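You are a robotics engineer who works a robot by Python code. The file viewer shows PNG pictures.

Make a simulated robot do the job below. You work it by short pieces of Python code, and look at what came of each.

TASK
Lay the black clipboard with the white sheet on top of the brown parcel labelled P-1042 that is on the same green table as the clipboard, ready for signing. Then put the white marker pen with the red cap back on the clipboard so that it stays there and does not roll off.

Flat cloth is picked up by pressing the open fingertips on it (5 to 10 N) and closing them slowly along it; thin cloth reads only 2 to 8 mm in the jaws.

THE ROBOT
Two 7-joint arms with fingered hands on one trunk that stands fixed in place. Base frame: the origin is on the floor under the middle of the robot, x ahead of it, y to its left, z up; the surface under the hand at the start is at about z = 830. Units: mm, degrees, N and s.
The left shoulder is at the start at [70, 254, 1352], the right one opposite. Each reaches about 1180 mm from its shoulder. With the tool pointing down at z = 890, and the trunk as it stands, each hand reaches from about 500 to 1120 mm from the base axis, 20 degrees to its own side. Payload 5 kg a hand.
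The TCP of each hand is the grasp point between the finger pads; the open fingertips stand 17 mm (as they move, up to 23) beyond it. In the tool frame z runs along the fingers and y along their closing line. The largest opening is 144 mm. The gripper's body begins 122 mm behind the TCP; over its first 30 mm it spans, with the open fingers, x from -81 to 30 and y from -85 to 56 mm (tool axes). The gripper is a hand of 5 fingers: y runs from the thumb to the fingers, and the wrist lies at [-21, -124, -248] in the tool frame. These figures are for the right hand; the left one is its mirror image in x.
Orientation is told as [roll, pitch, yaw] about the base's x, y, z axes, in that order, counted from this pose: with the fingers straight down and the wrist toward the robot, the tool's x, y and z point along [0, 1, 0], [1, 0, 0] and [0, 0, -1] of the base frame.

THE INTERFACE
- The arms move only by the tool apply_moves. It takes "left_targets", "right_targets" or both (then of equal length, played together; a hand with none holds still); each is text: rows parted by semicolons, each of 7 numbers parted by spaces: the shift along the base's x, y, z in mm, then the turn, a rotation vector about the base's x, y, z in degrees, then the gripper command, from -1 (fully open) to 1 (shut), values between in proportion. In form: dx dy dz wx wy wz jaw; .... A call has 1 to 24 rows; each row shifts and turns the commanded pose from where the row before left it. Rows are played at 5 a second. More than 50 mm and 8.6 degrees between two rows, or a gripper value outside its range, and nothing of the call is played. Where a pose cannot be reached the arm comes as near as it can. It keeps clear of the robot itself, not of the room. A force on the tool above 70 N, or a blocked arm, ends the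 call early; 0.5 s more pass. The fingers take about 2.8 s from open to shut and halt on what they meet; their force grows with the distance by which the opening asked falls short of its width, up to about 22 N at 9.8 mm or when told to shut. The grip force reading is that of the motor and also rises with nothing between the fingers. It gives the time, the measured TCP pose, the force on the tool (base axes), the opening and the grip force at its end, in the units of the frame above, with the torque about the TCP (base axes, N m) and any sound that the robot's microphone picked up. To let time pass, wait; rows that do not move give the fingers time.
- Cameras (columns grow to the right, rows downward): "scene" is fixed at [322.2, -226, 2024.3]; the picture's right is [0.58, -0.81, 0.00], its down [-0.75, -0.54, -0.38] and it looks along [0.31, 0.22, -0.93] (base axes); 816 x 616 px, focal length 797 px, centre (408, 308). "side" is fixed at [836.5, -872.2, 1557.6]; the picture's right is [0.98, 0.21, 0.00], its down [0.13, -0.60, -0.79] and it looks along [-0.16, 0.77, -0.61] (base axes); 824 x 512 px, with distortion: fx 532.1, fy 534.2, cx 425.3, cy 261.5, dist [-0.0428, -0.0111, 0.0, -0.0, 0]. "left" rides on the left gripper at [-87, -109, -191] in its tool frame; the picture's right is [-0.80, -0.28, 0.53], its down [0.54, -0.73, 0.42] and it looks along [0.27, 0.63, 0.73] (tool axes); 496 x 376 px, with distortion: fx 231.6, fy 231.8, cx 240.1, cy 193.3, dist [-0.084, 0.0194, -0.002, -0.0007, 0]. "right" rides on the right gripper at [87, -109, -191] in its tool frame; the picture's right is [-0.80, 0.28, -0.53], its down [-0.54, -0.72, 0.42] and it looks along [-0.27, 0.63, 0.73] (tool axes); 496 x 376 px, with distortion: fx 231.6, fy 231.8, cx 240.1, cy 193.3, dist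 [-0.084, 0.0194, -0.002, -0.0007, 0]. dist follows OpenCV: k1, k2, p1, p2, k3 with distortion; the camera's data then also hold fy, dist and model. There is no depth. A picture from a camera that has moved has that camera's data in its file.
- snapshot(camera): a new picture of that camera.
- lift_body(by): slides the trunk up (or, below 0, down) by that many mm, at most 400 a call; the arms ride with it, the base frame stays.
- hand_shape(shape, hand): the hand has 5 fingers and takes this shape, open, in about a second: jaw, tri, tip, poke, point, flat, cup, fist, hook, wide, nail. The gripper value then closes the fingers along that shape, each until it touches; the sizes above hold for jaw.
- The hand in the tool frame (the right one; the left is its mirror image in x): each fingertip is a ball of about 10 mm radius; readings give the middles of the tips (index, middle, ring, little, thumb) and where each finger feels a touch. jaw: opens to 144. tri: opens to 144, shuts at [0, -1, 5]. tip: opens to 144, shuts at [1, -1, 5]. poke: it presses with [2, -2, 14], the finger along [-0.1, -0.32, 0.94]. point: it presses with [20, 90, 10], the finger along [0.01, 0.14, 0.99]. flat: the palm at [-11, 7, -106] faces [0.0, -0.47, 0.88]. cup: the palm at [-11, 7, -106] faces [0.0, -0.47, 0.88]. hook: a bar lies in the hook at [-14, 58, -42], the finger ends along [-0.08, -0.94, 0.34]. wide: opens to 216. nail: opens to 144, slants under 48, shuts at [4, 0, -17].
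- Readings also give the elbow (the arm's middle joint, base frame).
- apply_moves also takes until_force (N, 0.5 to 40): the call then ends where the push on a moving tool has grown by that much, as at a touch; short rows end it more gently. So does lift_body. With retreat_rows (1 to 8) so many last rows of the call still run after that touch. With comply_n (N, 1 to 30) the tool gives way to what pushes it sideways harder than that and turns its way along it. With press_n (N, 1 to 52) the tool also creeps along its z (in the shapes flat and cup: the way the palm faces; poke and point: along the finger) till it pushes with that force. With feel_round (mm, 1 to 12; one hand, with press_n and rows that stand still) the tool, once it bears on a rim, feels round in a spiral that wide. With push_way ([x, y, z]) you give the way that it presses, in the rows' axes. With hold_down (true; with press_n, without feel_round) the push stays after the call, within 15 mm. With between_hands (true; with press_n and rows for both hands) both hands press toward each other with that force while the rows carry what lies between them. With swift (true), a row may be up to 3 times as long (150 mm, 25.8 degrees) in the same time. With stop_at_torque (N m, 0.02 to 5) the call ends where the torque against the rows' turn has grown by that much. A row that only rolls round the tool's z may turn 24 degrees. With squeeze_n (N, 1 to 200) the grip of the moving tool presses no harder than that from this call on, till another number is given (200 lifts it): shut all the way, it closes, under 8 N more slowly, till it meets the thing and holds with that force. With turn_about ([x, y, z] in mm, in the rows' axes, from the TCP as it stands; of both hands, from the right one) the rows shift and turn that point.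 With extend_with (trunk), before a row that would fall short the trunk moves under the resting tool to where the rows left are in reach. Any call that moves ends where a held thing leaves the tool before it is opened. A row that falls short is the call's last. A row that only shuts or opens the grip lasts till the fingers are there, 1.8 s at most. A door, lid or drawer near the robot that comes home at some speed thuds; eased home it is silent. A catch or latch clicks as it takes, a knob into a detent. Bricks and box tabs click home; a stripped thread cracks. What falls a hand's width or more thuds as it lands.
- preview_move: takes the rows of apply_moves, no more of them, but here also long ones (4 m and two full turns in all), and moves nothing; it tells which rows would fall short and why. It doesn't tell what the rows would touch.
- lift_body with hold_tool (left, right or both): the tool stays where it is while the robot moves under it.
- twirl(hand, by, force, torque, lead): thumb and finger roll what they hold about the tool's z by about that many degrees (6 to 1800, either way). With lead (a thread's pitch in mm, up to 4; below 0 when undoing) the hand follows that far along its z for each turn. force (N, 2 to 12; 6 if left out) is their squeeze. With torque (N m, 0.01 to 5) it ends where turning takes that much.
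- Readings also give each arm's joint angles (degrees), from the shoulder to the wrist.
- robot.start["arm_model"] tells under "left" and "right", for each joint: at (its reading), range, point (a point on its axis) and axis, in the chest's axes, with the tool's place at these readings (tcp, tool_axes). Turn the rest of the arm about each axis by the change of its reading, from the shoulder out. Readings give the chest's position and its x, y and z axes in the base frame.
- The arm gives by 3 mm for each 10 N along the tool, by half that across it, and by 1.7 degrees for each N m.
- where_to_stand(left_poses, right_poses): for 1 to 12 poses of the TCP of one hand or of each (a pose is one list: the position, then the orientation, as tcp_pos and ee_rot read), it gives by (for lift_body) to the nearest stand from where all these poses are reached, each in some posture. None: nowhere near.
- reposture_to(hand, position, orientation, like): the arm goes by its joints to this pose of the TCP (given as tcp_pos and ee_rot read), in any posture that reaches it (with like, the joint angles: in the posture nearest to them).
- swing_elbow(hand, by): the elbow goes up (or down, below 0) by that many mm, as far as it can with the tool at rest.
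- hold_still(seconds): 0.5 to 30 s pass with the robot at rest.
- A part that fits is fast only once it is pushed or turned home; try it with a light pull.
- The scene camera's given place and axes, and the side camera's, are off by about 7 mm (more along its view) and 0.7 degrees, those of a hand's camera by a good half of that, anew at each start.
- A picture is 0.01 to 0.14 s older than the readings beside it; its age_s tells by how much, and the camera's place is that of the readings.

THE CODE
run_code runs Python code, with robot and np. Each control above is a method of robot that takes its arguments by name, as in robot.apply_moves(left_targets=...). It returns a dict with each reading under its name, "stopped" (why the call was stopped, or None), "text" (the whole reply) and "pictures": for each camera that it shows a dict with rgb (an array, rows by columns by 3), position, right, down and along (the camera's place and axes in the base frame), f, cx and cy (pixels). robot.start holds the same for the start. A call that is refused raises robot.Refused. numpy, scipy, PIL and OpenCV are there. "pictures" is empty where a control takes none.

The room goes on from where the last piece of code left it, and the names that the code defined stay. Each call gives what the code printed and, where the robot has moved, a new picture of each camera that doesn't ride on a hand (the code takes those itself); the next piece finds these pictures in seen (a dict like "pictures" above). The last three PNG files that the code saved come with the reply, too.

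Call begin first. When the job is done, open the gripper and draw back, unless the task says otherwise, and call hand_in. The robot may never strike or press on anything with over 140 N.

Request:
begin()

```text
The code runs in /workdir/runs/start0.
clock: 0.0
left_tcp_pos: [602.8, 310.5, 1130.8]
left_ee_rot: [0.0, 0.2, 0.0]
left_contact_force: [-0.2, -0.3, 0.1]
left_ft_torque: [-0.02, 0.0, 0.03]
left_opening: 143.7
left_finger_force: 0.0
left_shape: jaw
left_fingertips: [[-8.9, 80.9, 4.9], [15.9, 82.6, 5.9], [39.0, 83.1, -0.1], [61.0, 80.1, -26.0], [-0.4, -83.3, 2.7]]
left_joint angles: [46.1, 64.2, -34.7, 135.0, 55.0, -92.1, 54.3]
left_elbow: [248.7, 665.7, 1219.7]
right_tcp_pos: [639.1, -261.6, 1097.2]
right_ee_rot: [0.0, 0.1, 0.0]
right_contact_force: [0.6, -0.6, -0.3]
right_ft_torque: [-0.01, 0.0, 0.03]
right_opening: 143.8
right_finger_force: 0.0
right_shape: jaw
right_fingertips: [[8.6, 80.7, 5.4], [-15.9, 82.6, 6.4], [-38.8, 82.9, 0.2], [-60.4, 79.2, -26.2], [-0.2, -83.4, 3.5]]
right_joint angles: [62.3, 61.3, -58.6, 130.8, 51.0, -86.4, 62.3]
right_elbow: [300.7, -651.0, 1252.8]
trunk travel left (down, up): [-450.0, 490.0]
chest position: [5.1, 1.6, 1352.5]
chest axes: [[1.0, 0.0004, -0.0046], [-0.0004, 1.0, -0.0002], [0.0046, 0.0002, 1.0]]
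at 0 s; pictures: scene, side
```

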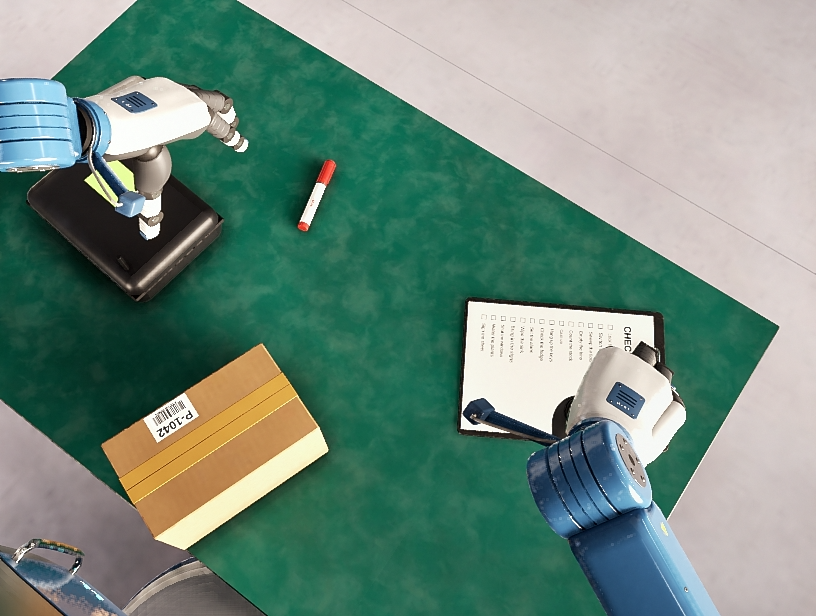

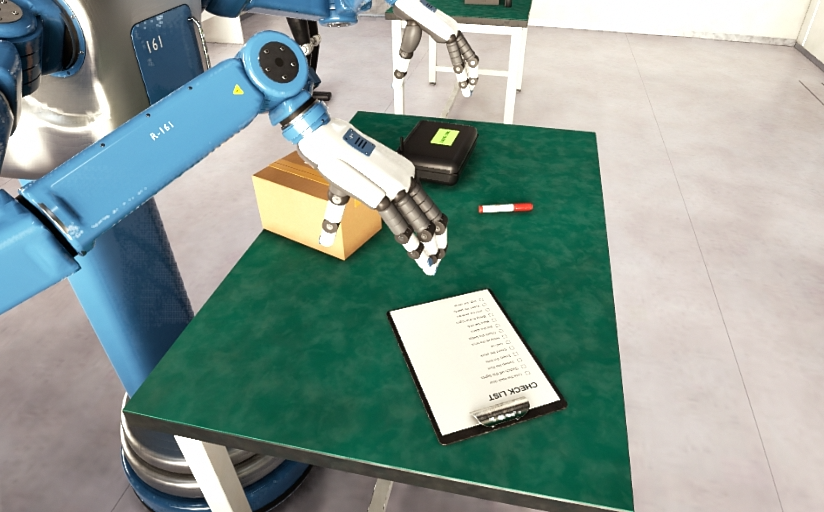

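```python
from PIL import Image
import cv2, json
print(robot.start.keys())
print(robot.start['arm_model'])
P={}
for c in ['scene','side','left','right']:
    r=robot.snapshot(camera=c)
    P[c]=r['pictures'][c]
    print(c,{k:v for k,v in P[c].items() if k!='rgb'})
def sv(rgb,name,s=2,box=None):
    im=Image.fromarray(np.asarray(rgb).astype('uint8'))
    if box: im=im.crop(box)
    im=im.resize((int(im.width*s),int(im.height*s)),Image.LANCZOS); im.save(name)
sv(P['left']['rgb'],'l.png');sv(P['right']['rgb'],'r.png');sv(P['side']['rgb'],'s.png',3,(340,180,620,470))
```

```text
dict_keys(['stopped', 'text', 'clock', 'left_tcp_pos', 'left_ee_rot', 'left_contact_force', 'left_ft_torque', 'left_opening', 'left_finger_force', 'left_shape', 'left_fingertips', 'left_joint angles', 'left_elbow', 'right_tcp_pos', 'right_ee_rot', 'right_contact_force', 'right_ft_torque', 'right_opening', 'right_finger_force', 'right_shape', 'right_fingertips', 'right_joint angles', 'right_elbow', 'trunk travel left (down, up)', 'chest position', 'chest axes', 'pictures', 'arm_model'])
{'left': {'at': [46.06, 64.17, -34.65, 134.95, 55.05, -92.08, 54.28], 'range': [[-66.0, 170.0], [-23.0, 147.0], [-147.0, 147.0], [2.0, 144.0], [-164.0, 164.0], [-115.0, 115.0], [-172.0, 172.0]], 'point': [[63.8, 171.4, 0.8], [63.8, 253.5, 0.8], [108.1, 379.8, -41.5], [244.3, 666.0, -131.5], [336.5, 570.1, -80.0], [466.1, 331.8, 32.6], [499.6, 331.8, -11.0]], 'axis': [[0.0, -1.0, -0.0002], [0.6906, -0.0001, 0.7232], [-0.3152, -0.9001, 0.3008], [0.1428, -0.3583, -0.9226], [-0.4413, 0.8113, -0.3834], [-0.6443, -0.5839, -0.4939], [-0.6081, -0.0004, 0.7938]], 'slides': [False, False, False, False, False, False, False], 'tcp': [592.4, 310.6, -214.6], 'tool_axes': [[-0.0004, 1.0, 0.0003], [1.0, 0.0004, 0.008], [0.008, 0.0003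, -1.0]]}, 'right': {'at': [62.26, 61.34, -58.62, 130.84, 51.0, -86.41, 62.27], 'range': [[-66.0, 170.0], [-23.0, 147.0], [-147.0, 147.0], [2.0, 144.0], [-164.0, 164.0], [-115.0, 115.0], [-172.0, 172.0]], 'point': [[63.8, -171.9, 0.7], [63.8, -254.0, 0.7], [123.6, -377.2, -30.4], [294.8, -650.2, -98.8], [383.1, -542.0, -69.9], [502.5, -282.5, -1.5], [535.9, -282.5, -45.1]], 'axis': [[0.0, -1.0, -0.0002], [-0.4613, 0.0002, -0.8872], [0.4255, -0.8775, -0.2214], [-0.0115, -0.2499, 0.9682], [0.4064, 0.8835, 0.2329], [0.7028, -0.4651, 0.5383], [0.6082, 0.0003, -0.7938]], 'slides': [False, False, False, False, False, False, False], 'tcp': [628.7, -261.1, -248.7], 'tool_axes': [[-0.0004, 1.0, 0.0001], [1.0, 0.0004, 0.008], [0.008, 0.0001, -1.0]]}}
scene {'position': array([ 322.2, -226. , 2024.3]), 'right': array([ 0.5836, -0.8121,  0.    ]), 'down': array([-0.7519, -0.5404, -0.3776]), 'along': array([ 0.3066,  0.2204, -0.926 ]), 'f': 796.8, 'cx': 408.0, 'cy': 308.0, 'age_s': 0.075}
side {'position': array([ 836.5, -872.2, 1557.6]), 'right': array([0.9784, 0.2068, 0.    ]), 'down': array([ 0.1263, -0.5976, -0.7918]), 'along': array([-0.1637,  0.7747, -0.6108]), 'f': 532.1, 'cx': 425.3, 'cy': 261.5, 'fy': 534.2, 'dist': array([-0.0428, -0.0111,  0.    , -0.    ,  0.    ]), 'model': 'radial', 'age_s': 0.085}
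left {'position': array([ 494.1,  221.5, 1322.4]), 'right': array([-0.2848, -0.7969, -0.5328]), 'down': array([-0.7273,  0.5418, -0.4214]), 'along': array([ 0.6244,  0.2674, -0.7338]), 'f': 231.6, 'cx': 240.1, 'cy': 193.3, 'fy': 231.8, 'dist': array([-0.084 ,  0.0194, -0.002 , -0.0007,  0.    ]), 'model': 'radial', 'age_s': 0.086}
right {'position': array([ 530.7, -173.9, 1288.2]), 'right': array([ 0.2854, -0.7959,  0.5338]), 'down': array([-0.7264, -0.543 , -0.4212]), 'along': array([ 0.6252, -0.2675, -0.7332]), 'f': 231.6, 'cx': 240.1, 'cy': 193.3, 'fy': 231.8, 'dist': array([-0.084 ,  0.0194, -0.002 , -0.0007,  0.    ]), 'model': 'radial', 'age_s': 0.078}
at 0 s; pictures: l.png, r.png, s.png
```

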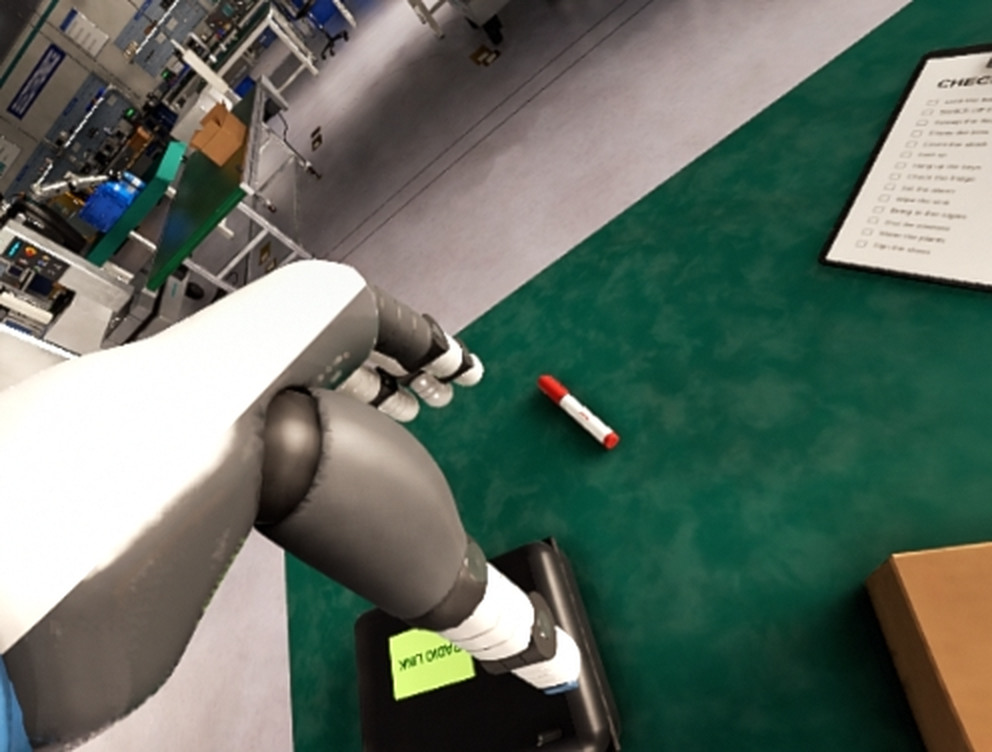

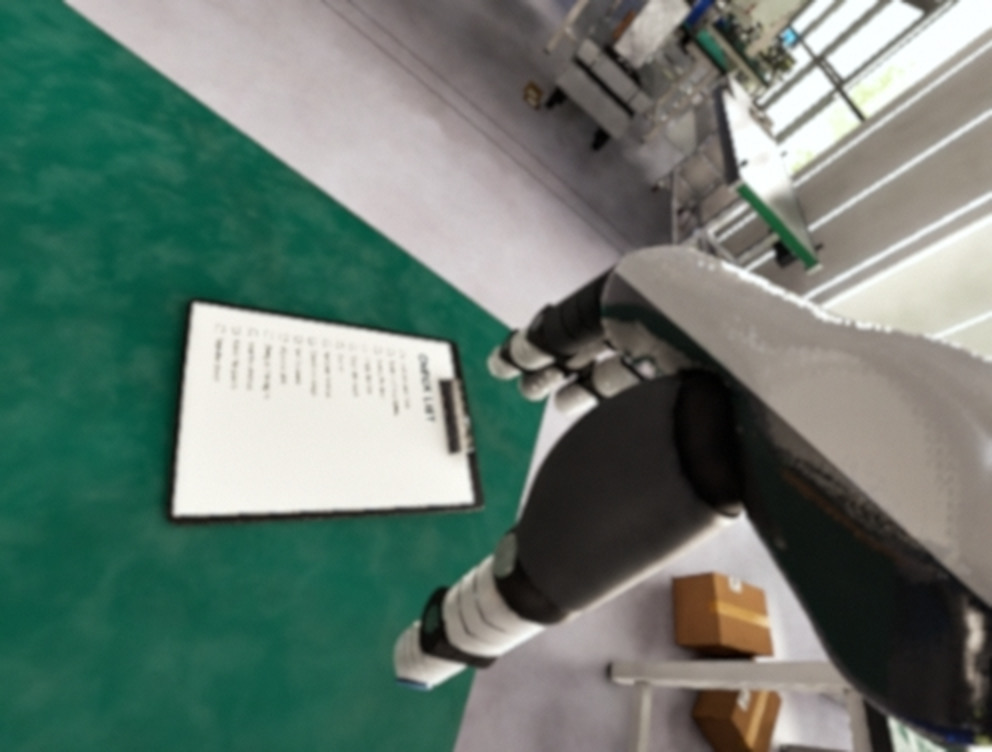

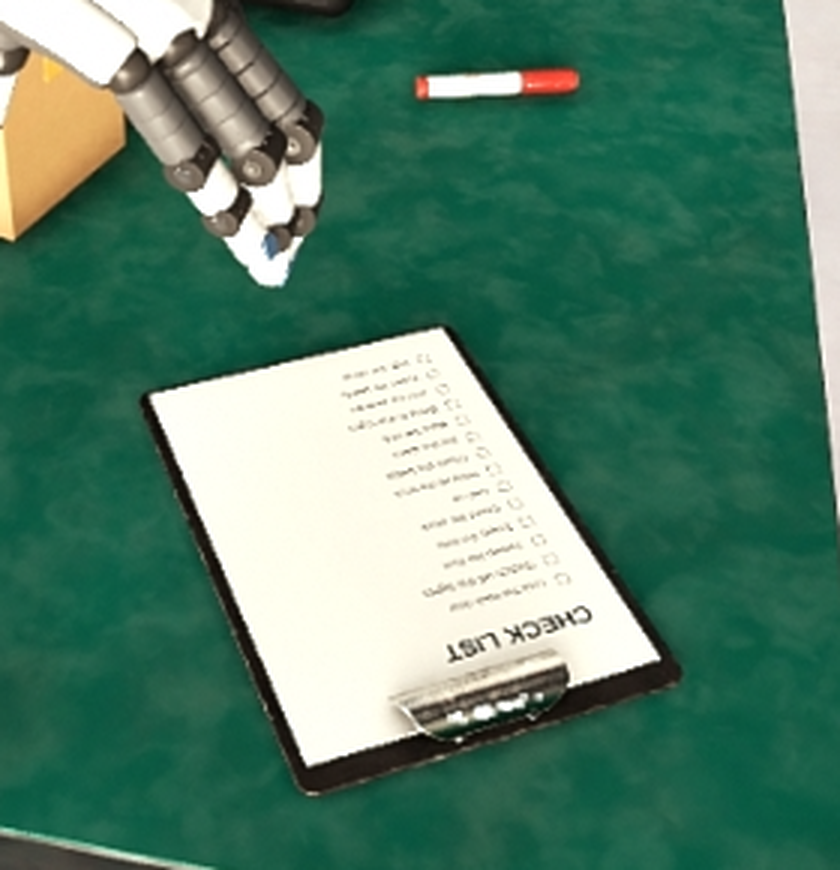

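```python
def ray(p,u,v):
    fx=p['f'];fy=p.get('fy',fx)
    if 'dist' in p and p['dist'] is not None:
        K=np.array([[fx,0,p['cx']],[0,fy,p['cy']],[0,0,1]])
        x,y=cv2.undistortPointsIter(np.array([[[u,v]]],float),K,np.array(p['dist'],float),None,None,(3,100,1e-9))[0,0]
    else: x=(u-p['cx'])/fx;y=(v-p['cy'])/fy
    d=np.array(p['along'])+x*np.array(p['right'])+y*np.array(p['down'])
    return np.array(p['position'],float),d/np.linalg.norm(d)
def onz(p,u,v,z=830):
    o,d=ray(p,u,v);return o+d*(z-o[2])/d[2]
def proj(p,X):
    X=np.array(X,float)-p['position']
    c=np.array([X@p['right'],X@p['down'],X@p['along']])
    fx=p['f'];fy=p.get('fy',fx)
    K=np.array([[fx,0,p['cx']],[0,fy,p['cy']],[0,0,1]])
    return cv2.projectPoints(c[None],np.zeros(3),np.zeros(3),K,np.array(p.get('dist',np.zeros(5)),float))[0][0,0]
def tri(*obs):
    A=np.zeros((3,3));b=np.zeros(3);rs=[]
    for p,u,v in obs:
        o,d=ray(p,u,v);M=np.eye(3)-np.outer(d,d);A+=M;b+=M@o;rs.append((o,M))
    X=np.linalg.solve(A,b)
    return X.round(1),[round(float(np.linalg.norm(M@(X-o))),1) for o,M in rs]
np.set_printoptions(suppress=True,precision=1)
S=P['scene'];D=P['side'];L=P['left'];R=P['right']
print('clip corners')
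print(tri((S,467,297),(D,489,288),(R,95,149),(L,410,131)))
print(tri((S,458,434),(D,387,311),(R,84,261)))
print(tri((S,663,312),(D,568,406),(R,229,170)))
print(tri((D,441,446),(R,242,254)))
for uv in [(489,288),(387,311),(568,406),(441,446)]: print(onz(D,*uv,833))
for uv in [(467,297),(458,434),(663,312)]: print(onz(S,*uv,833))
print('table')
print(tri((S,779,326),(D,634,512)))
for uv in [(779,326),(240,0),(670,520),(266,615),(0,400),(140,0),(50,80)]: print(onz(S,*uv))
for uv in [(124,410),(632,511),(596,132),(355,111)]: print(onz(D,*uv))
print('marker')
print(tri((S,331,161),(D,533,207),(L,271,189)),tri((S,302,230),(D,479,209),(L,308,223)))
print('parcel')
print(tri((S,262,344),(L,445,278)))
print(tri((S,155,537),(D,252,175)))
print(tri((S,186,549),(D,263,228)))
print(tri((S,328,450),(D,344,260)))
sv(S['rgb'],'a.png',3,(70,320,360,580));sv(D['rgb'],'b.png',4,(230,120,430,280))
```

```text
clip corners
(array([789.6, -13.4, 834.6]), [4.6, 2.7, 5.8, 6.1])
(array([ 599.9, -125.4,  830.9]), [6.1, 1.1, 5.6])
(array([ 955.4, -283.2,  834.3]), [5.6, 3.5, 6.5])
(array([ 764.5, -401.3,  832.6]), [2.8, 2.8])
[791.7 -14.2 833. ]
[ 600.9 -126.2  833. ]
[ 954.7 -286.6  833. ]
[ 762.2 -403.2  833. ]
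[788.2  -9.  833. ]
[ 593.3 -124.5  833. ]
[ 950.8 -280.2  833. ]
table
(array([1049.9, -445. ,  816.7]), [2.1, 2.1])
[1039.6 -443.2  830. ]
[1048.2  693.4  830. ]
[ 669.4 -447.5  830. ]
[225.1 -51.1 830. ]
[224.8 480.8 830. ]
[936.1 849.5 830. ]
[701.2 854.3 830. ]
[ 232.9 -449.   830. ]
[1045.3 -450.5  830. ]
[1048.5  849.   830. ]
[217.1 851.7 830. ]
marker
(array([862.5, 319.8, 837.3]), [6.4, 3.7, 6.7]) (array([727.1, 278.7, 837.8]), [4.2, 5.4, 6.5])
parcel
(array([507.7, 154.9, 981.4]), [2.3, 2.3])
(array([225.7, 101.5, 974.4]), [0.3, 0.3])
(array([226.1,  98.7, 830.8]), [0.5, 0.5])
(array([459.7,  22. , 826.9]), [0.1, 0.1])
at 0 s; pictures: a.png, b.png
```

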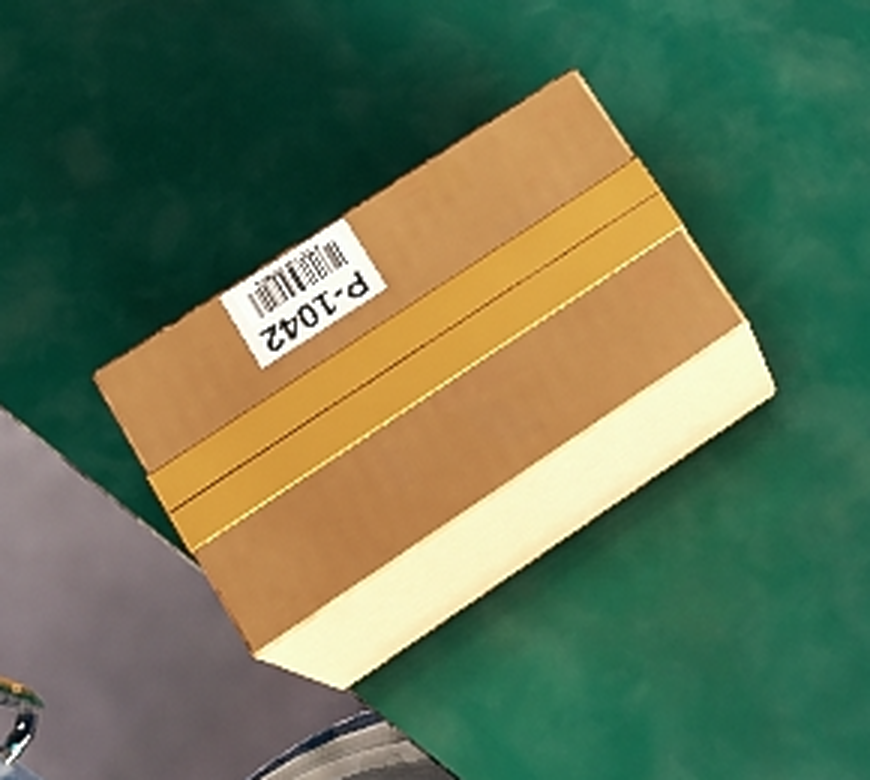

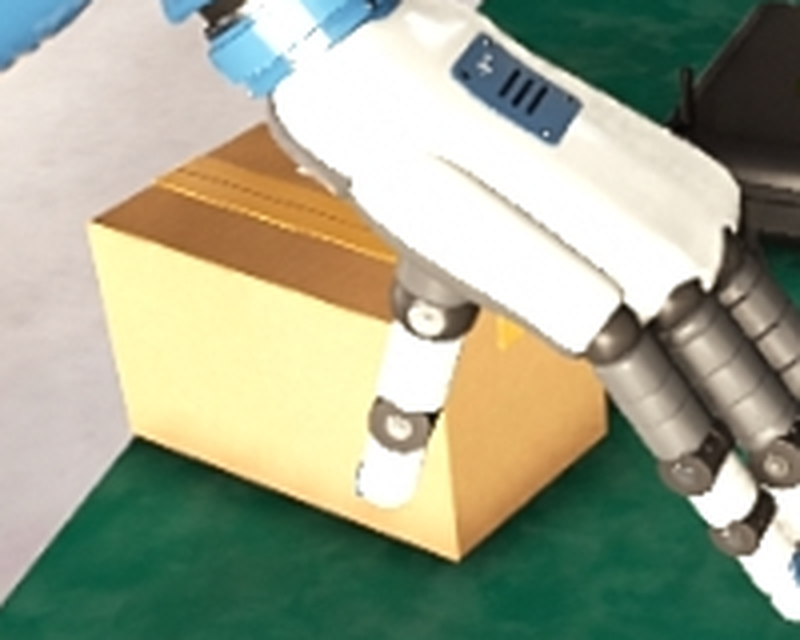

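```python
from scipy.spatial.transform import Rotation as Rot
R0=np.array([[0,1,0],[1,0,0],[0,0,-1]],float).T
def e2R(e): return Rot.from_euler('xyz',e,degrees=True).as_matrix()@R0
def R2e(M): return Rot.from_matrix(M@R0.T).as_euler('xyz',degrees=True)
def rv(v): return Rot.from_rotvec(v,degrees=True).as_matrix()
last=dict(robot.start)
JAW={'left':-1,'right':-1}
def upd(r):
    global last
    last=r; return r
def pose(h): return np.array(last[h+'_tcp_pos'],float),e2R(last[h+'_ee_rot'])
def st(h,r=None):
    r=r or last
    print(h,'t',r.get('clock'),'pos',r[h+'_tcp_pos'],'rot',r[h+'_ee_rot'],'F',r[h+'_contact_force'],'T',r[h+'_ft_torque'],'open',r[h+'_opening'],'ff',r[h+'_finger_force'],'q',r[h+'_joint angles'],'elb',r[h+'_elbow'],'stop',r.get('stopped'))
def fmt(rows): return '; '.join(' '.join('%.3f'%x for x in row) for row in rows)
def mkrows(h,p,M=None,jaw=None,step=30,ang=6):
    p0,M0=pose(h)
    if M is None: M=M0
    if jaw is None: jaw=JAW[h]
    d=np.array(p,float)-p0; w=Rot.from_matrix(M@M0.T).as_rotvec(degrees=True)
    n=int(max(1,np.ceil(np.linalg.norm(d)/step),np.ceil(np.linalg.norm(w)/ang)))
    return [list(d/n)+list(w/n)+[jaw]]*n
def play(h,rows,**kw):
    for i in range(0,len(rows),24):
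        r=upd(robot.apply_moves(**{h+'_targets':fmt(rows[i:i+24])},**kw))
        JAW[h]=rows[min(i+23,len(rows)-1)][6]
        if r['stopped']: print('STOP',r['stopped']); break
    return r
def go(h,p,M=None,jaw=None,step=30,ang=6,**kw):
    r=play(h,mkrows(h,p,M,jaw,step,ang),**kw); st(h); return r
def prev(h,*pms):
    p0,M0=pose(h);rows=[]
    for p,M in pms:
        rows.append(list(np.array(p)-p0)+list(Rot.from_matrix(M@M0.T).as_rotvec(degrees=True))+[JAW[h]]);p0=np.array(p);M0=M
    r=robot.preview_move(**{h+'_targets':fmt(rows)});print(r['text'])
def snap(c): return robot.snapshot(camera=c)['pictures'][c]
def sideR(a,tilt=0):
    z=np.array([np.sin(np.radians(a)),np.cos(np.radians(a)),0]);y=np.array([0,0,-1.]);x=np.cross(y,z)
    return rv(-x*tilt)@np.array([x,y,z]).T
print(sideR(0,10))
for uv in [(262,344),(101,446),(155,538),(319,428)]: print(onz(S,*uv,975))
for x in (500,600,700):
    print(x,robot.where_to_stand(right_poses=[[x,-476,832]+list(R2e(sideR(0))),[x,-580,832]+list(R2e(sideR(0))),[338,43,980]+list(R2e(sideR(18)))])['text'])
prev('right',([600,-580,1050],sideR(0)),([600,-580,832],sideR(0)),([600,-476,832],sideR(0)),([600,-476,1050],sideR(0)),([338,43,1050],sideR(18)),([338,43,980],sideR(18)))
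prev('right',([777,-206,900],e2R([0,0,-59])),([777,-206,850],e2R([0,0,-59])),([600,-380,850],e2R([0,0,0])))
```

```text
[[ 1.   0.   0. ]
 [ 0.  -0.2  1. ]
 [ 0.  -1.  -0.2]]
[506.6 157.6 975. ]
[270.9 239.4 975. ]
[225.1 100.7 975. ]
[459.   19.3 975. ]
solution.py:74: UserWarning: Gimbal lock detected. Setting third angle to zero since it is not possible to uniquely determine all angles.
500 by: None
600 by: None
700 by: None
right hand would fall short: row 5, 6 (row 5: joint 4 at its end (1 is at the shoulder); short by 188.0 mm and 5.0 degrees; the last pose is in reach with the trunk moved by 50.0 mm; with extend_with the robot looks for a place from which the rows are in reach)
right fingertips at the last pose, as now bent (base frame): [[347.0, 46.0, 900.0], [323.0, 54.0, 899.0], [299.0, 56.0, 898.0], [270.0, 38.0, 901.0], [337.0, 47.0, 1064.0]]
every row is in reach
right fingertips at the last pose, as now bent (base frame): [[679.0, -370.0, 846.0], [680.0, -395.0, 845.0], [681.0, -418.0, 851.0], [678.0, -440.0, 877.0], [515.0, -379.0, 848.0]]
at 0 s; pictures: scene, side
```

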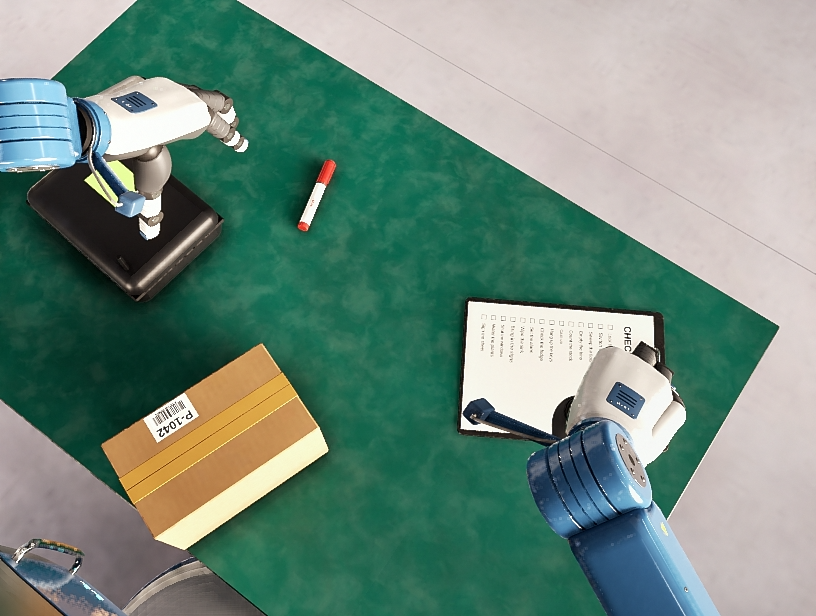

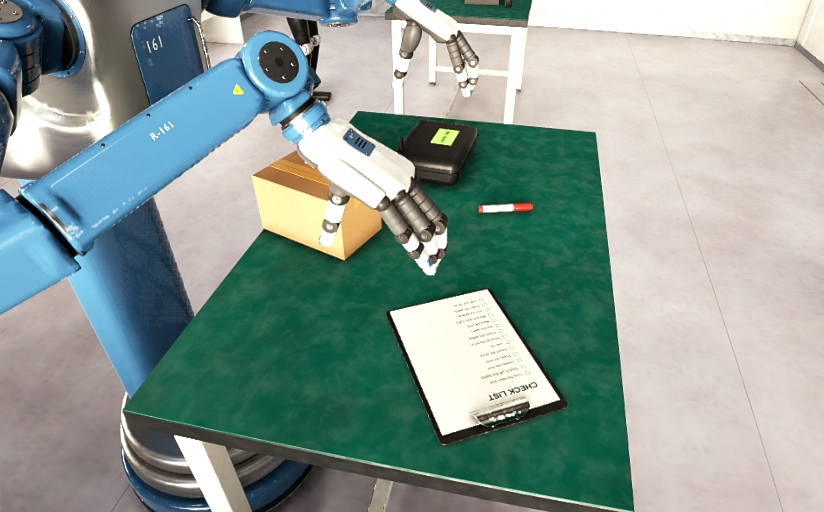

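```python
import warnings; warnings.filterwarnings('ignore')
from scipy.optimize import least_squares
AM=robot.start['arm_model']
CH0=np.array(robot.start['chest position']);CA=np.array(robot.start['chest axes']).T
def fk(h,q,dz=0):
    m=AM[h];pts=np.array(m['point'],float);ax=np.array(m['axis'],float);t=np.array(m['tcp'],float);T=np.array(m['tool_axes'],float).T
    M=np.eye(3);o=np.zeros(3);out=[]
    for i in range(7):
        out.append(M@pts[i]+o)
        Ri=rv(ax[i]/np.linalg.norm(ax[i])*(q[i]-m['at'][i]))
        o=o+M@(pts[i]-Ri@pts[i]);M=M@Ri
    c=CH0+[0,0,dz]
    return c+CA@(M@t+o),CA@M@T,[c+CA@x for x in out]
print(fk('right',AM['right']['at'])[:2])
def ik(h,p,M,dz=0,q0=None,w=0.02):
    m=AM[h];rg=np.array(m['range']);q0=np.array(m['at'] if q0 is None else q0,float)
    def f(q):
        pp,MM,_=fk(h,q,dz)
        return np.r_[pp-p,3*Rot.from_matrix(MM@M.T).as_rotvec(degrees=True),w*(q-q0)]
    s=least_squares(f,np.clip(q0,rg[:,0]+4,rg[:,1]-4),bounds=(rg[:,0]+3,rg[:,1]-3))
    return s.x,np.linalg.norm(s.fun[:6]),fk(h,s.x,dz)[2]
for dz in (-100,0,100,200,300):
    print('dz',dz)
    for p,M in [([550,-580,832],sideR(0)),([550,-476,832],sideR(0)),([338,43,1030],sideR(18)),([338,43,980],sideR(18))]:
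        q,e,pts=ik('right',np.array(p),M,dz);print(p,q,round(e,1),pts[3],pts[5])
for p,M in [([550,-580,832],sideR(0)),([550,-476,832],sideR(0)),([338,43,1030],sideR(18)),([338,43,980],sideR(18))]:
    print(R2e(M),robot.where_to_stand(right_poses=[list(p)+list(R2e(M))])['text'])
```

```text
(array([ 632.8, -259.3, 1101. ]), array([[-0.,  1.,  0.],
       [ 1.,  0., -0.],
       [-0.,  0., -1.]]))
dz -100
[550, -580, 832] [ 26.9  75.2 -48.4  65.7 136.7 -86.2  62.6] 0.0 [ 155.7 -698.1 1134.4] [ 528.7 -828.2  956.2]
[550, -476, 832] [ 31.   78.9 -58.3  82.7 140.1 -72.   68.6] 0.0 [ 146.7 -705.8 1160. ] [ 528.7 -724.2  956.3]
[338, 43, 1030] [ 104.1   49.9 -134.3  141.   157.2   -6.6   98.2] 92.4 [ 386.3 -593.8 1307.5] [ 399.9 -216.2 1095.3]
[338, 43, 980] [ -6.2  31.1 -22.4 141.   76.1 -70.5 141.7] 78.2 [  57.3 -482.3  844. ] [ 354.9 -222.8 1022.6]
dz 0
[550, -580, 832] [ 17.5  60.5 -27.5  53.  118.8 -92.7  59.7] 0.0 [ 172.7 -651.6 1129. ] [ 528.7 -828.2  956.2]
[550, -476, 832] [ 15.5  66.6 -39.3  72.2 128.6 -76.1  66.5] 0.0 [ 150.4 -673.  1161.4] [ 528.7 -724.2  956.2]
[338, 43, 1030] [-18.7  23.9 -18.3 141.   65.9 -70.3 133.8] 59.2 [ -37.6 -431.5  932.5] [ 310.9 -218.4 1077.2]
[338, 43, 980] [-24.8  23.  -20.  141.   55.8 -65.6 133. ] 36.7 [ -83.7 -424.5  943.9] [ 275.7 -207.4 1051.3]
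dz 100
[550, -580, 832] [ 25.6  47.1 -22.4  29.3 102.1 -97.5  46.9] 0.0 [ 240.3 -586.3 1171.2] [ 528.6 -828.2  956.3]
[550, -476, 832] [ 12.9  51.9 -26.7  56.9 113.3 -83.4  61.2] 0.0 [ 166.9 -610.7 1166.2] [ 528.7 -724.2  956.3]
[338, 43, 1030] [-26.7  25.9 -25.  141.   44.2 -60.8 139.1] 11.2 [ -94.6 -443.7 1056.9] [ 249.5 -192.9 1137.4]
[338, 43, 980] [-27.3  27.6 -27.9 137.3  40.2 -56.2 140. ] 0.0 [ -96.8 -454.8 1063.4] [ 241.  -186.5 1104.2]
dz 200
[550, -580, 832] [ 32.6  39.5 -22.    9.   93.5 -89.4  34.9] 24.1 [ 295.8 -539.7 1259.2] [ 505.6 -804.8  988.1]
[550, -476, 832] [ 22.3  38.5 -22.6  29.1  99.9 -88.5  46.1] 0.0 [ 241.6 -532.9 1218.7] [ 528.6 -724.2  956.3]
[338, 43, 1030] [-27.7  27.6 -28.7 130.9  42.3 -50.8 135.1] 0.0 [ -99.7 -454.1 1164.2] [ 241.  -186.5 1154.2]
[338, 43, 980] [-27.   27.5 -30.1 124.1  45.  -45.5 130.3] 0.0 [ -95.7 -453.1 1162. ] [ 241.  -186.5 1104.2]
dz 300
[550, -580, 832] [ 28.7  36.7 -26.6   9.   98.6 -75.2  34.3] 58.7 [ 281.5 -519.6 1331. ] [ 477.9 -766.3 1033.7]
[550, -476, 832] [ 28.8  31.2 -22.    9.   93.9 -78.9  34.7] 29.5 [ 293.8 -483.5 1312. ] [ 501.7 -696.7  997.1]
[338, 43, 1030] [-25.4  27.5 -32.2 116.9  48.5 -40.4 125.4] 0.0 [ -85.7 -451.9 1257.3] [ 241.  -186.5 1154.2]
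[338, 43, 980] [-22.9  27.5 -35.  109.3  53.1 -35.1 120.2] 0.0 [ -69.8 -450.5 1250.8] [ 241.  -186.5 1104.2]
[90. 90.  0.] by: -300.0
[90. 90.  0.] by: -100.0
[108.  90.   0.] by: 100.0
[108.  90.   0.] by: 100.0
at 0 s; pictures: scene, side
```

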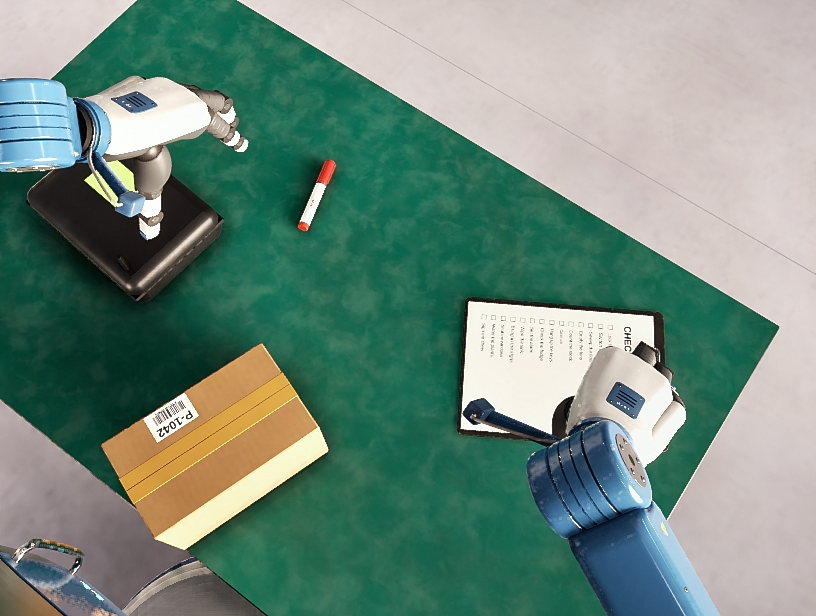

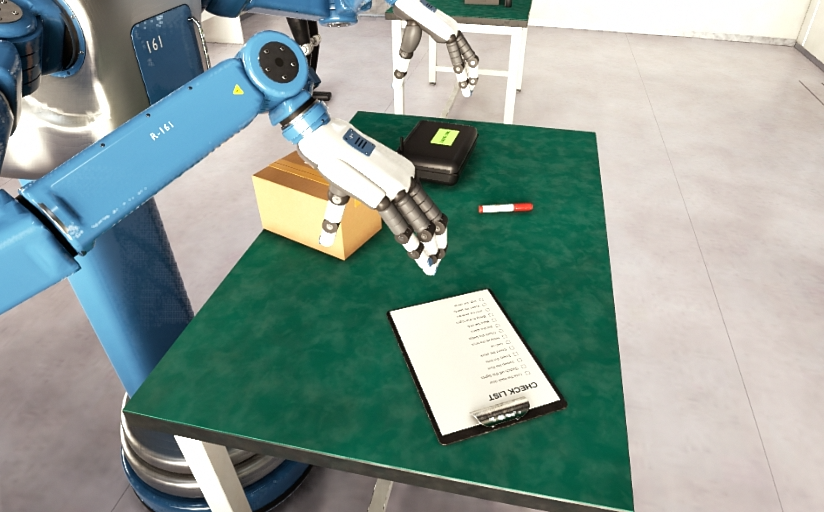

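```python
go('right',[720,-330,1080],e2R([0,0,0]))
r=play('right',[[0,0,0,0,0,0,1]]*3);st('right');print(r['text'])
D1=snap('side');R1=snap('right')
print(proj(D1,last['right_tcp_pos']))
u,v=proj(D1,last['right_tcp_pos'])
sv(D1['rgb'],'a.png',4,(int(u-170),int(v-190),int(u+90),int(v+40)));sv(R1['rgb'],'r.png')
```

```text
right t 1.9 pos [718.1, -329.3, 1081.5] rot [0.0, 0.1, 0.0] F [0.0, 0.4, -0.7] T [0.03, 0.01, 0.02] open 143.8 ff 0.1 q [61.0, 62.5, -57.5, 117.5, 52.8, -77.4, 50.6] elb [290.1, -656.0, 1250.4] stop None
right t 7.8 pos [718.1, -329.1, 1081.6] rot [0.0, 0.1, 0.0] F [-0.8, -0.1, 0.3] T [0.01, 0.01, 0.0] open 31.3 ff 8.1 q [61.0, 62.5, -57.5, 117.5, 52.8, -77.4, 50.6] elb [290.1, -656.0, 1250.4] stop None
clock: 7.8
left_tcp_pos: [602.9, 310.1, 1130.7]
left_ee_rot: [0.0, 0.2, 0.0]
left_contact_force: [0.7, 0.1, -0.1]
left_mean force: [-0.04, 0.11, 0.07]
left_ft_torque: [-0.02, 0.01, -0.02]
left_opening: 143.7
left_finger_force: 0.2
left_shape: jaw
left_fingertips: [[-8.9, 80.9, 4.9], [15.9, 82.6, 5.9], [39.0, 83.1, -0.1], [61.0, 80.1, -26.0], [-0.4, -83.3, 2.7]]
left_joint angles: [46.1, 64.2, -34.6, 134.9, 55.1, -92.1, 54.3]
left_elbow: [248.7, 665.7, 1219.7]
right_tcp_pos: [718.1, -329.1, 1081.6]
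right_ee_rot: [0.0, 0.1, 0.0]
right_contact_force: [-0.8, -0.1, 0.3]
right_mean force: [-0.04, 0.0, 0.0]
right_ft_torque: [0.01, 0.01, 0.0]
right_opening: 31.3
right_finger_force: 8.1
right_shape: jaw
right_fingertips: [[9.6, 78.4, 5.2], [-16.4, 5.4, 6.0], [-38.1, 7.4, -0.5], [-60.7, 10.2, -17.4], [0.2, -10.3, 5.3]]
right_joint angles: [61.0, 62.5, -57.5, 117.5, 52.8, -77.4, 50.6]
right_elbow: [290.1, -656.0, 1250.4]
right joints allow a turn about the tool's z of: [120.0, -210.0]
trunk travel left (down, up): [-450.0, 490.0]
chest position: [5.2, 1.3, 1352.5]
chest axes: [[1.0, 0.0, -0.0047], [0.0, 1.0, 0.0], [0.0047, 0.0, 1.0]]
[422.7 288.8]
at 8 s; pictures: scene, side, a.png, r.png
```

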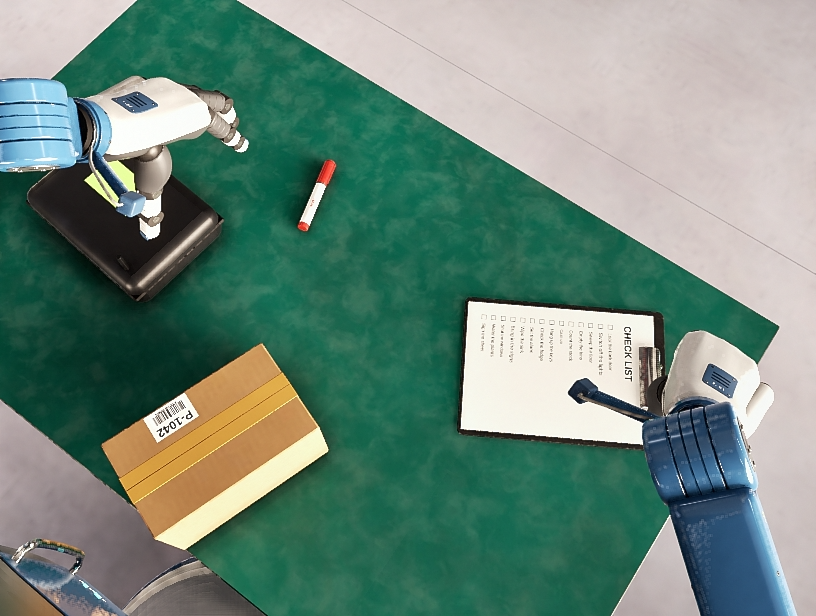

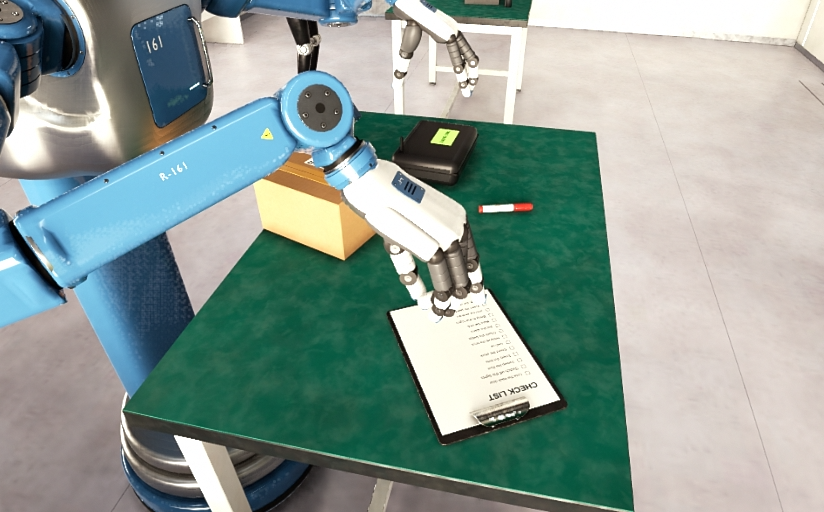

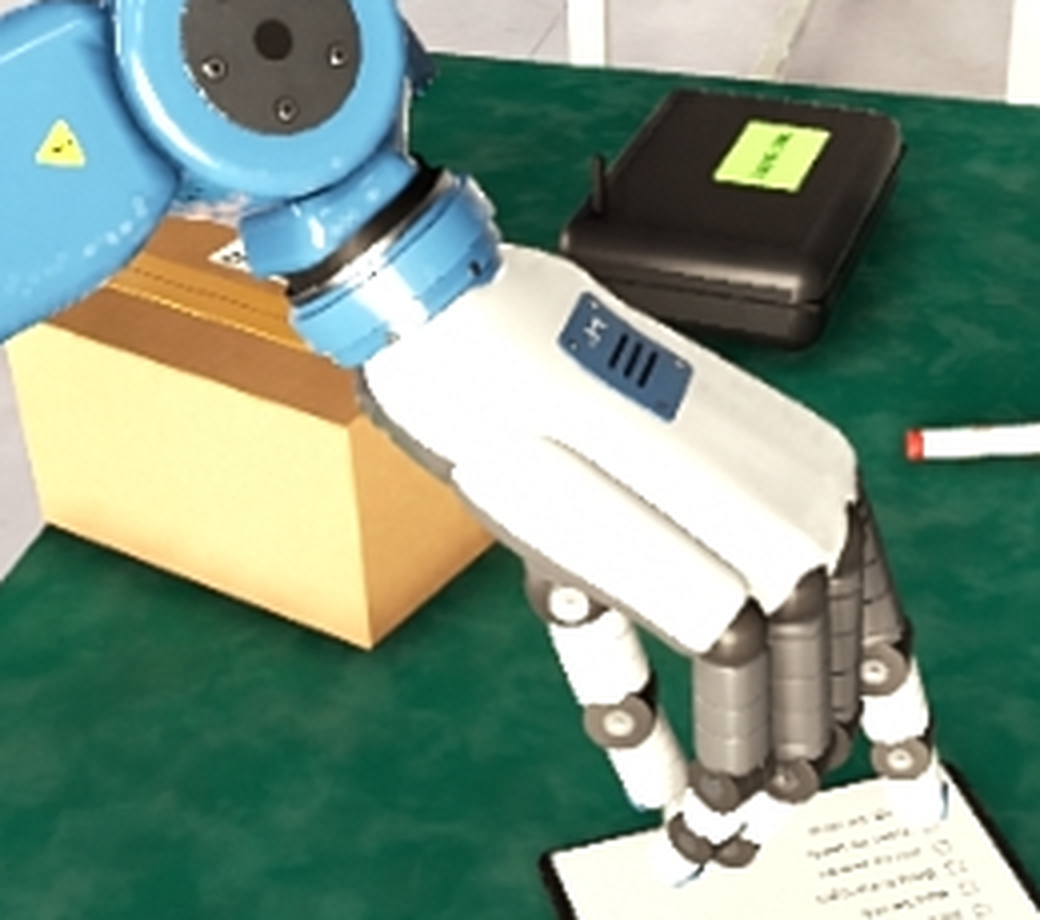

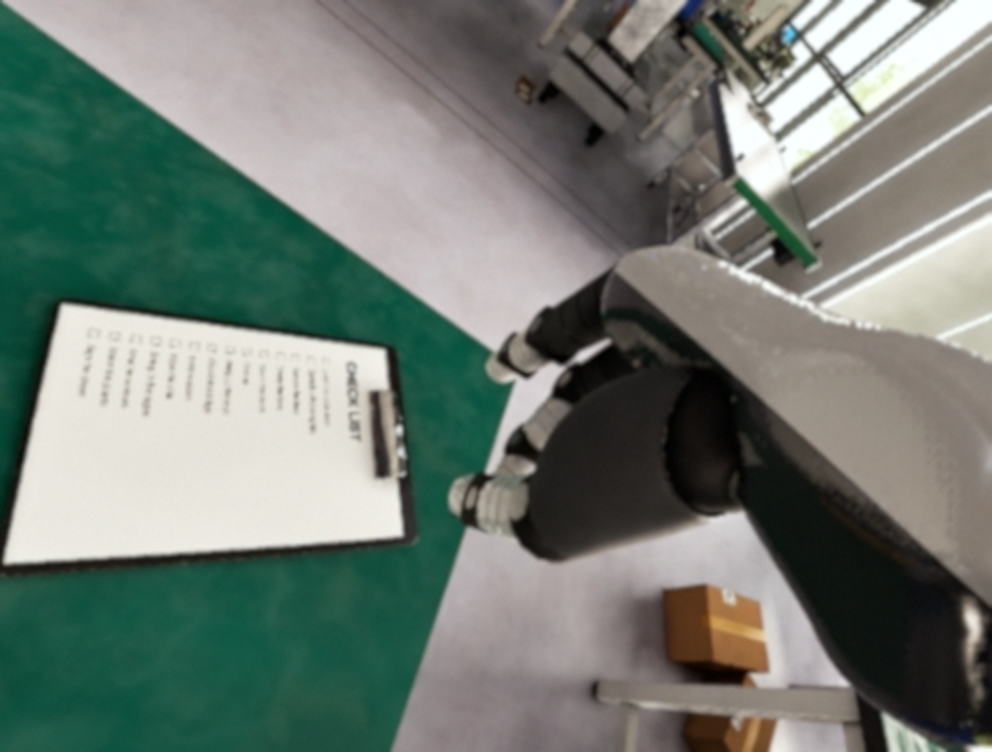

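```python
def ft(h): print(last[h+'_shape'],last[h+'_opening'],last[h+'_finger_force'],last[h+'_fingertips'],[ (k,v) for k,v in last.items() if 'touch' in k])
r=play('right',[[0,0,0,0,0,0,-1]]*2);ft('right')
upd(robot.hand_shape(shape='jaw',hand='right'));ft('right')
for j in (-0.5,0,0.5,0.8,1):
    play('right',[[0,0,0,0,0,0,j]]*1);ft('right')
play('right',[[0,0,0,0,0,0,-1]]*2);ft('right')
upd(robot.hand_shape(shape='tri',hand='right'));ft('right')
for j in (0,0.8,1):
    play('right',[[0,0,0,0,0,0,j]]*1);ft('right')
D1=snap('side');R1=snap('right')
u,v=proj(D1,last['right_tcp_pos'])
sv(D1['rgb'],'a.png',4,(int(u-170),int(v-190),int(u+90),int(v+40)));sv(R1['rgb'],'r.png')
```

```text
jaw 139.1 0.1 [[7.6, 79.7, 4.8], [-16.2, 81.8, 6.4], [-38.8, 81.6, 0.0], [-61.2, 79.3, -25.8], [-0.5, -83.1, 1.5]] []
jaw 139.1 0.0 [[7.6, 79.7, 4.8], [-16.2, 81.8, 6.4], [-38.8, 81.6, 0.0], [-61.2, 79.3, -25.8], [-0.5, -83.1, 1.5]] []
jaw 106.8 0.1 [[9.7, 63.2, 5.5], [-16.1, 64.0, 6.5], [-39.1, 65.4, -1.1], [-61.4, 66.6, -19.6], [-0.1, -62.2, 5.5]] []
jaw 71.0 0.1 [[9.3, 45.7, 6.2], [-15.9, 45.9, 5.6], [-38.5, 48.1, -0.3], [-60.6, 49.4, -17.2], [-0.2, -46.4, 4.4]] []
jaw 34.9 0.1 [[7.9, 27.0, 6.1], [-16.2, 29.4, 6.6], [-38.5, 27.9, -0.3], [-60.1, 32.4, -17.5], [0.4, -29.3, 4.1]] []
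jaw 15.2 0.1 [[8.3, 15.9, 5.1], [-15.8, 16.9, 5.3], [-39.1, 18.2, -0.1], [-60.2, 20.8, -16.3], [0.5, -15.4, 2.8]] []
jaw 0.0 21.6 [[9.3, 6.9, 6.0], [-16.0, 4.8, 4.2], [-38.9, 7.3, 0.2], [-61.1, 8.4, -17.3], [0.7, -6.1, 3.0]] []
jaw 138.9 0.1 [[8.7, 81.0, 4.7], [-16.5, 82.0, 4.4], [-39.0, 81.6, 0.3], [-61.9, 79.9, -26.1], [0.1, -83.6, 3.3]] []
tri 137.2 0.0 [[12.6, 80.5, 5.1], [-12.3, 82.2, 4.9], [-36.2, -10.0, -75.5], [-52.1, -13.6, -80.9], [0.1, -83.6, 3.3]] []
tri 72.6 0.2 [[13.3, 45.4, 5.6], [-13.6, 46.4, 5.0], [-34.5, -10.1, -78.1], [-50.7, -10.9, -86.6], [0.3, -47.3, 4.3]] []
tri 14.2 0.1 [[11.8, 17.2, 5.9], [-12.7, 18.0, 6.1], [-34.9, -9.3, -78.1], [-52.7, -11.1, -87.5], [0.2, -19.8, 4.2]] []
tri 0.1 21.7 [[11.6, 5.3, 5.5], [-13.3, 6.5, 4.2], [-35.0, -9.8, -81.6], [-50.6, -11.6, -90.5], [-0.4, -4.9, 3.5]] []
at 34 s; pictures: scene, side, a.png, r.png
```

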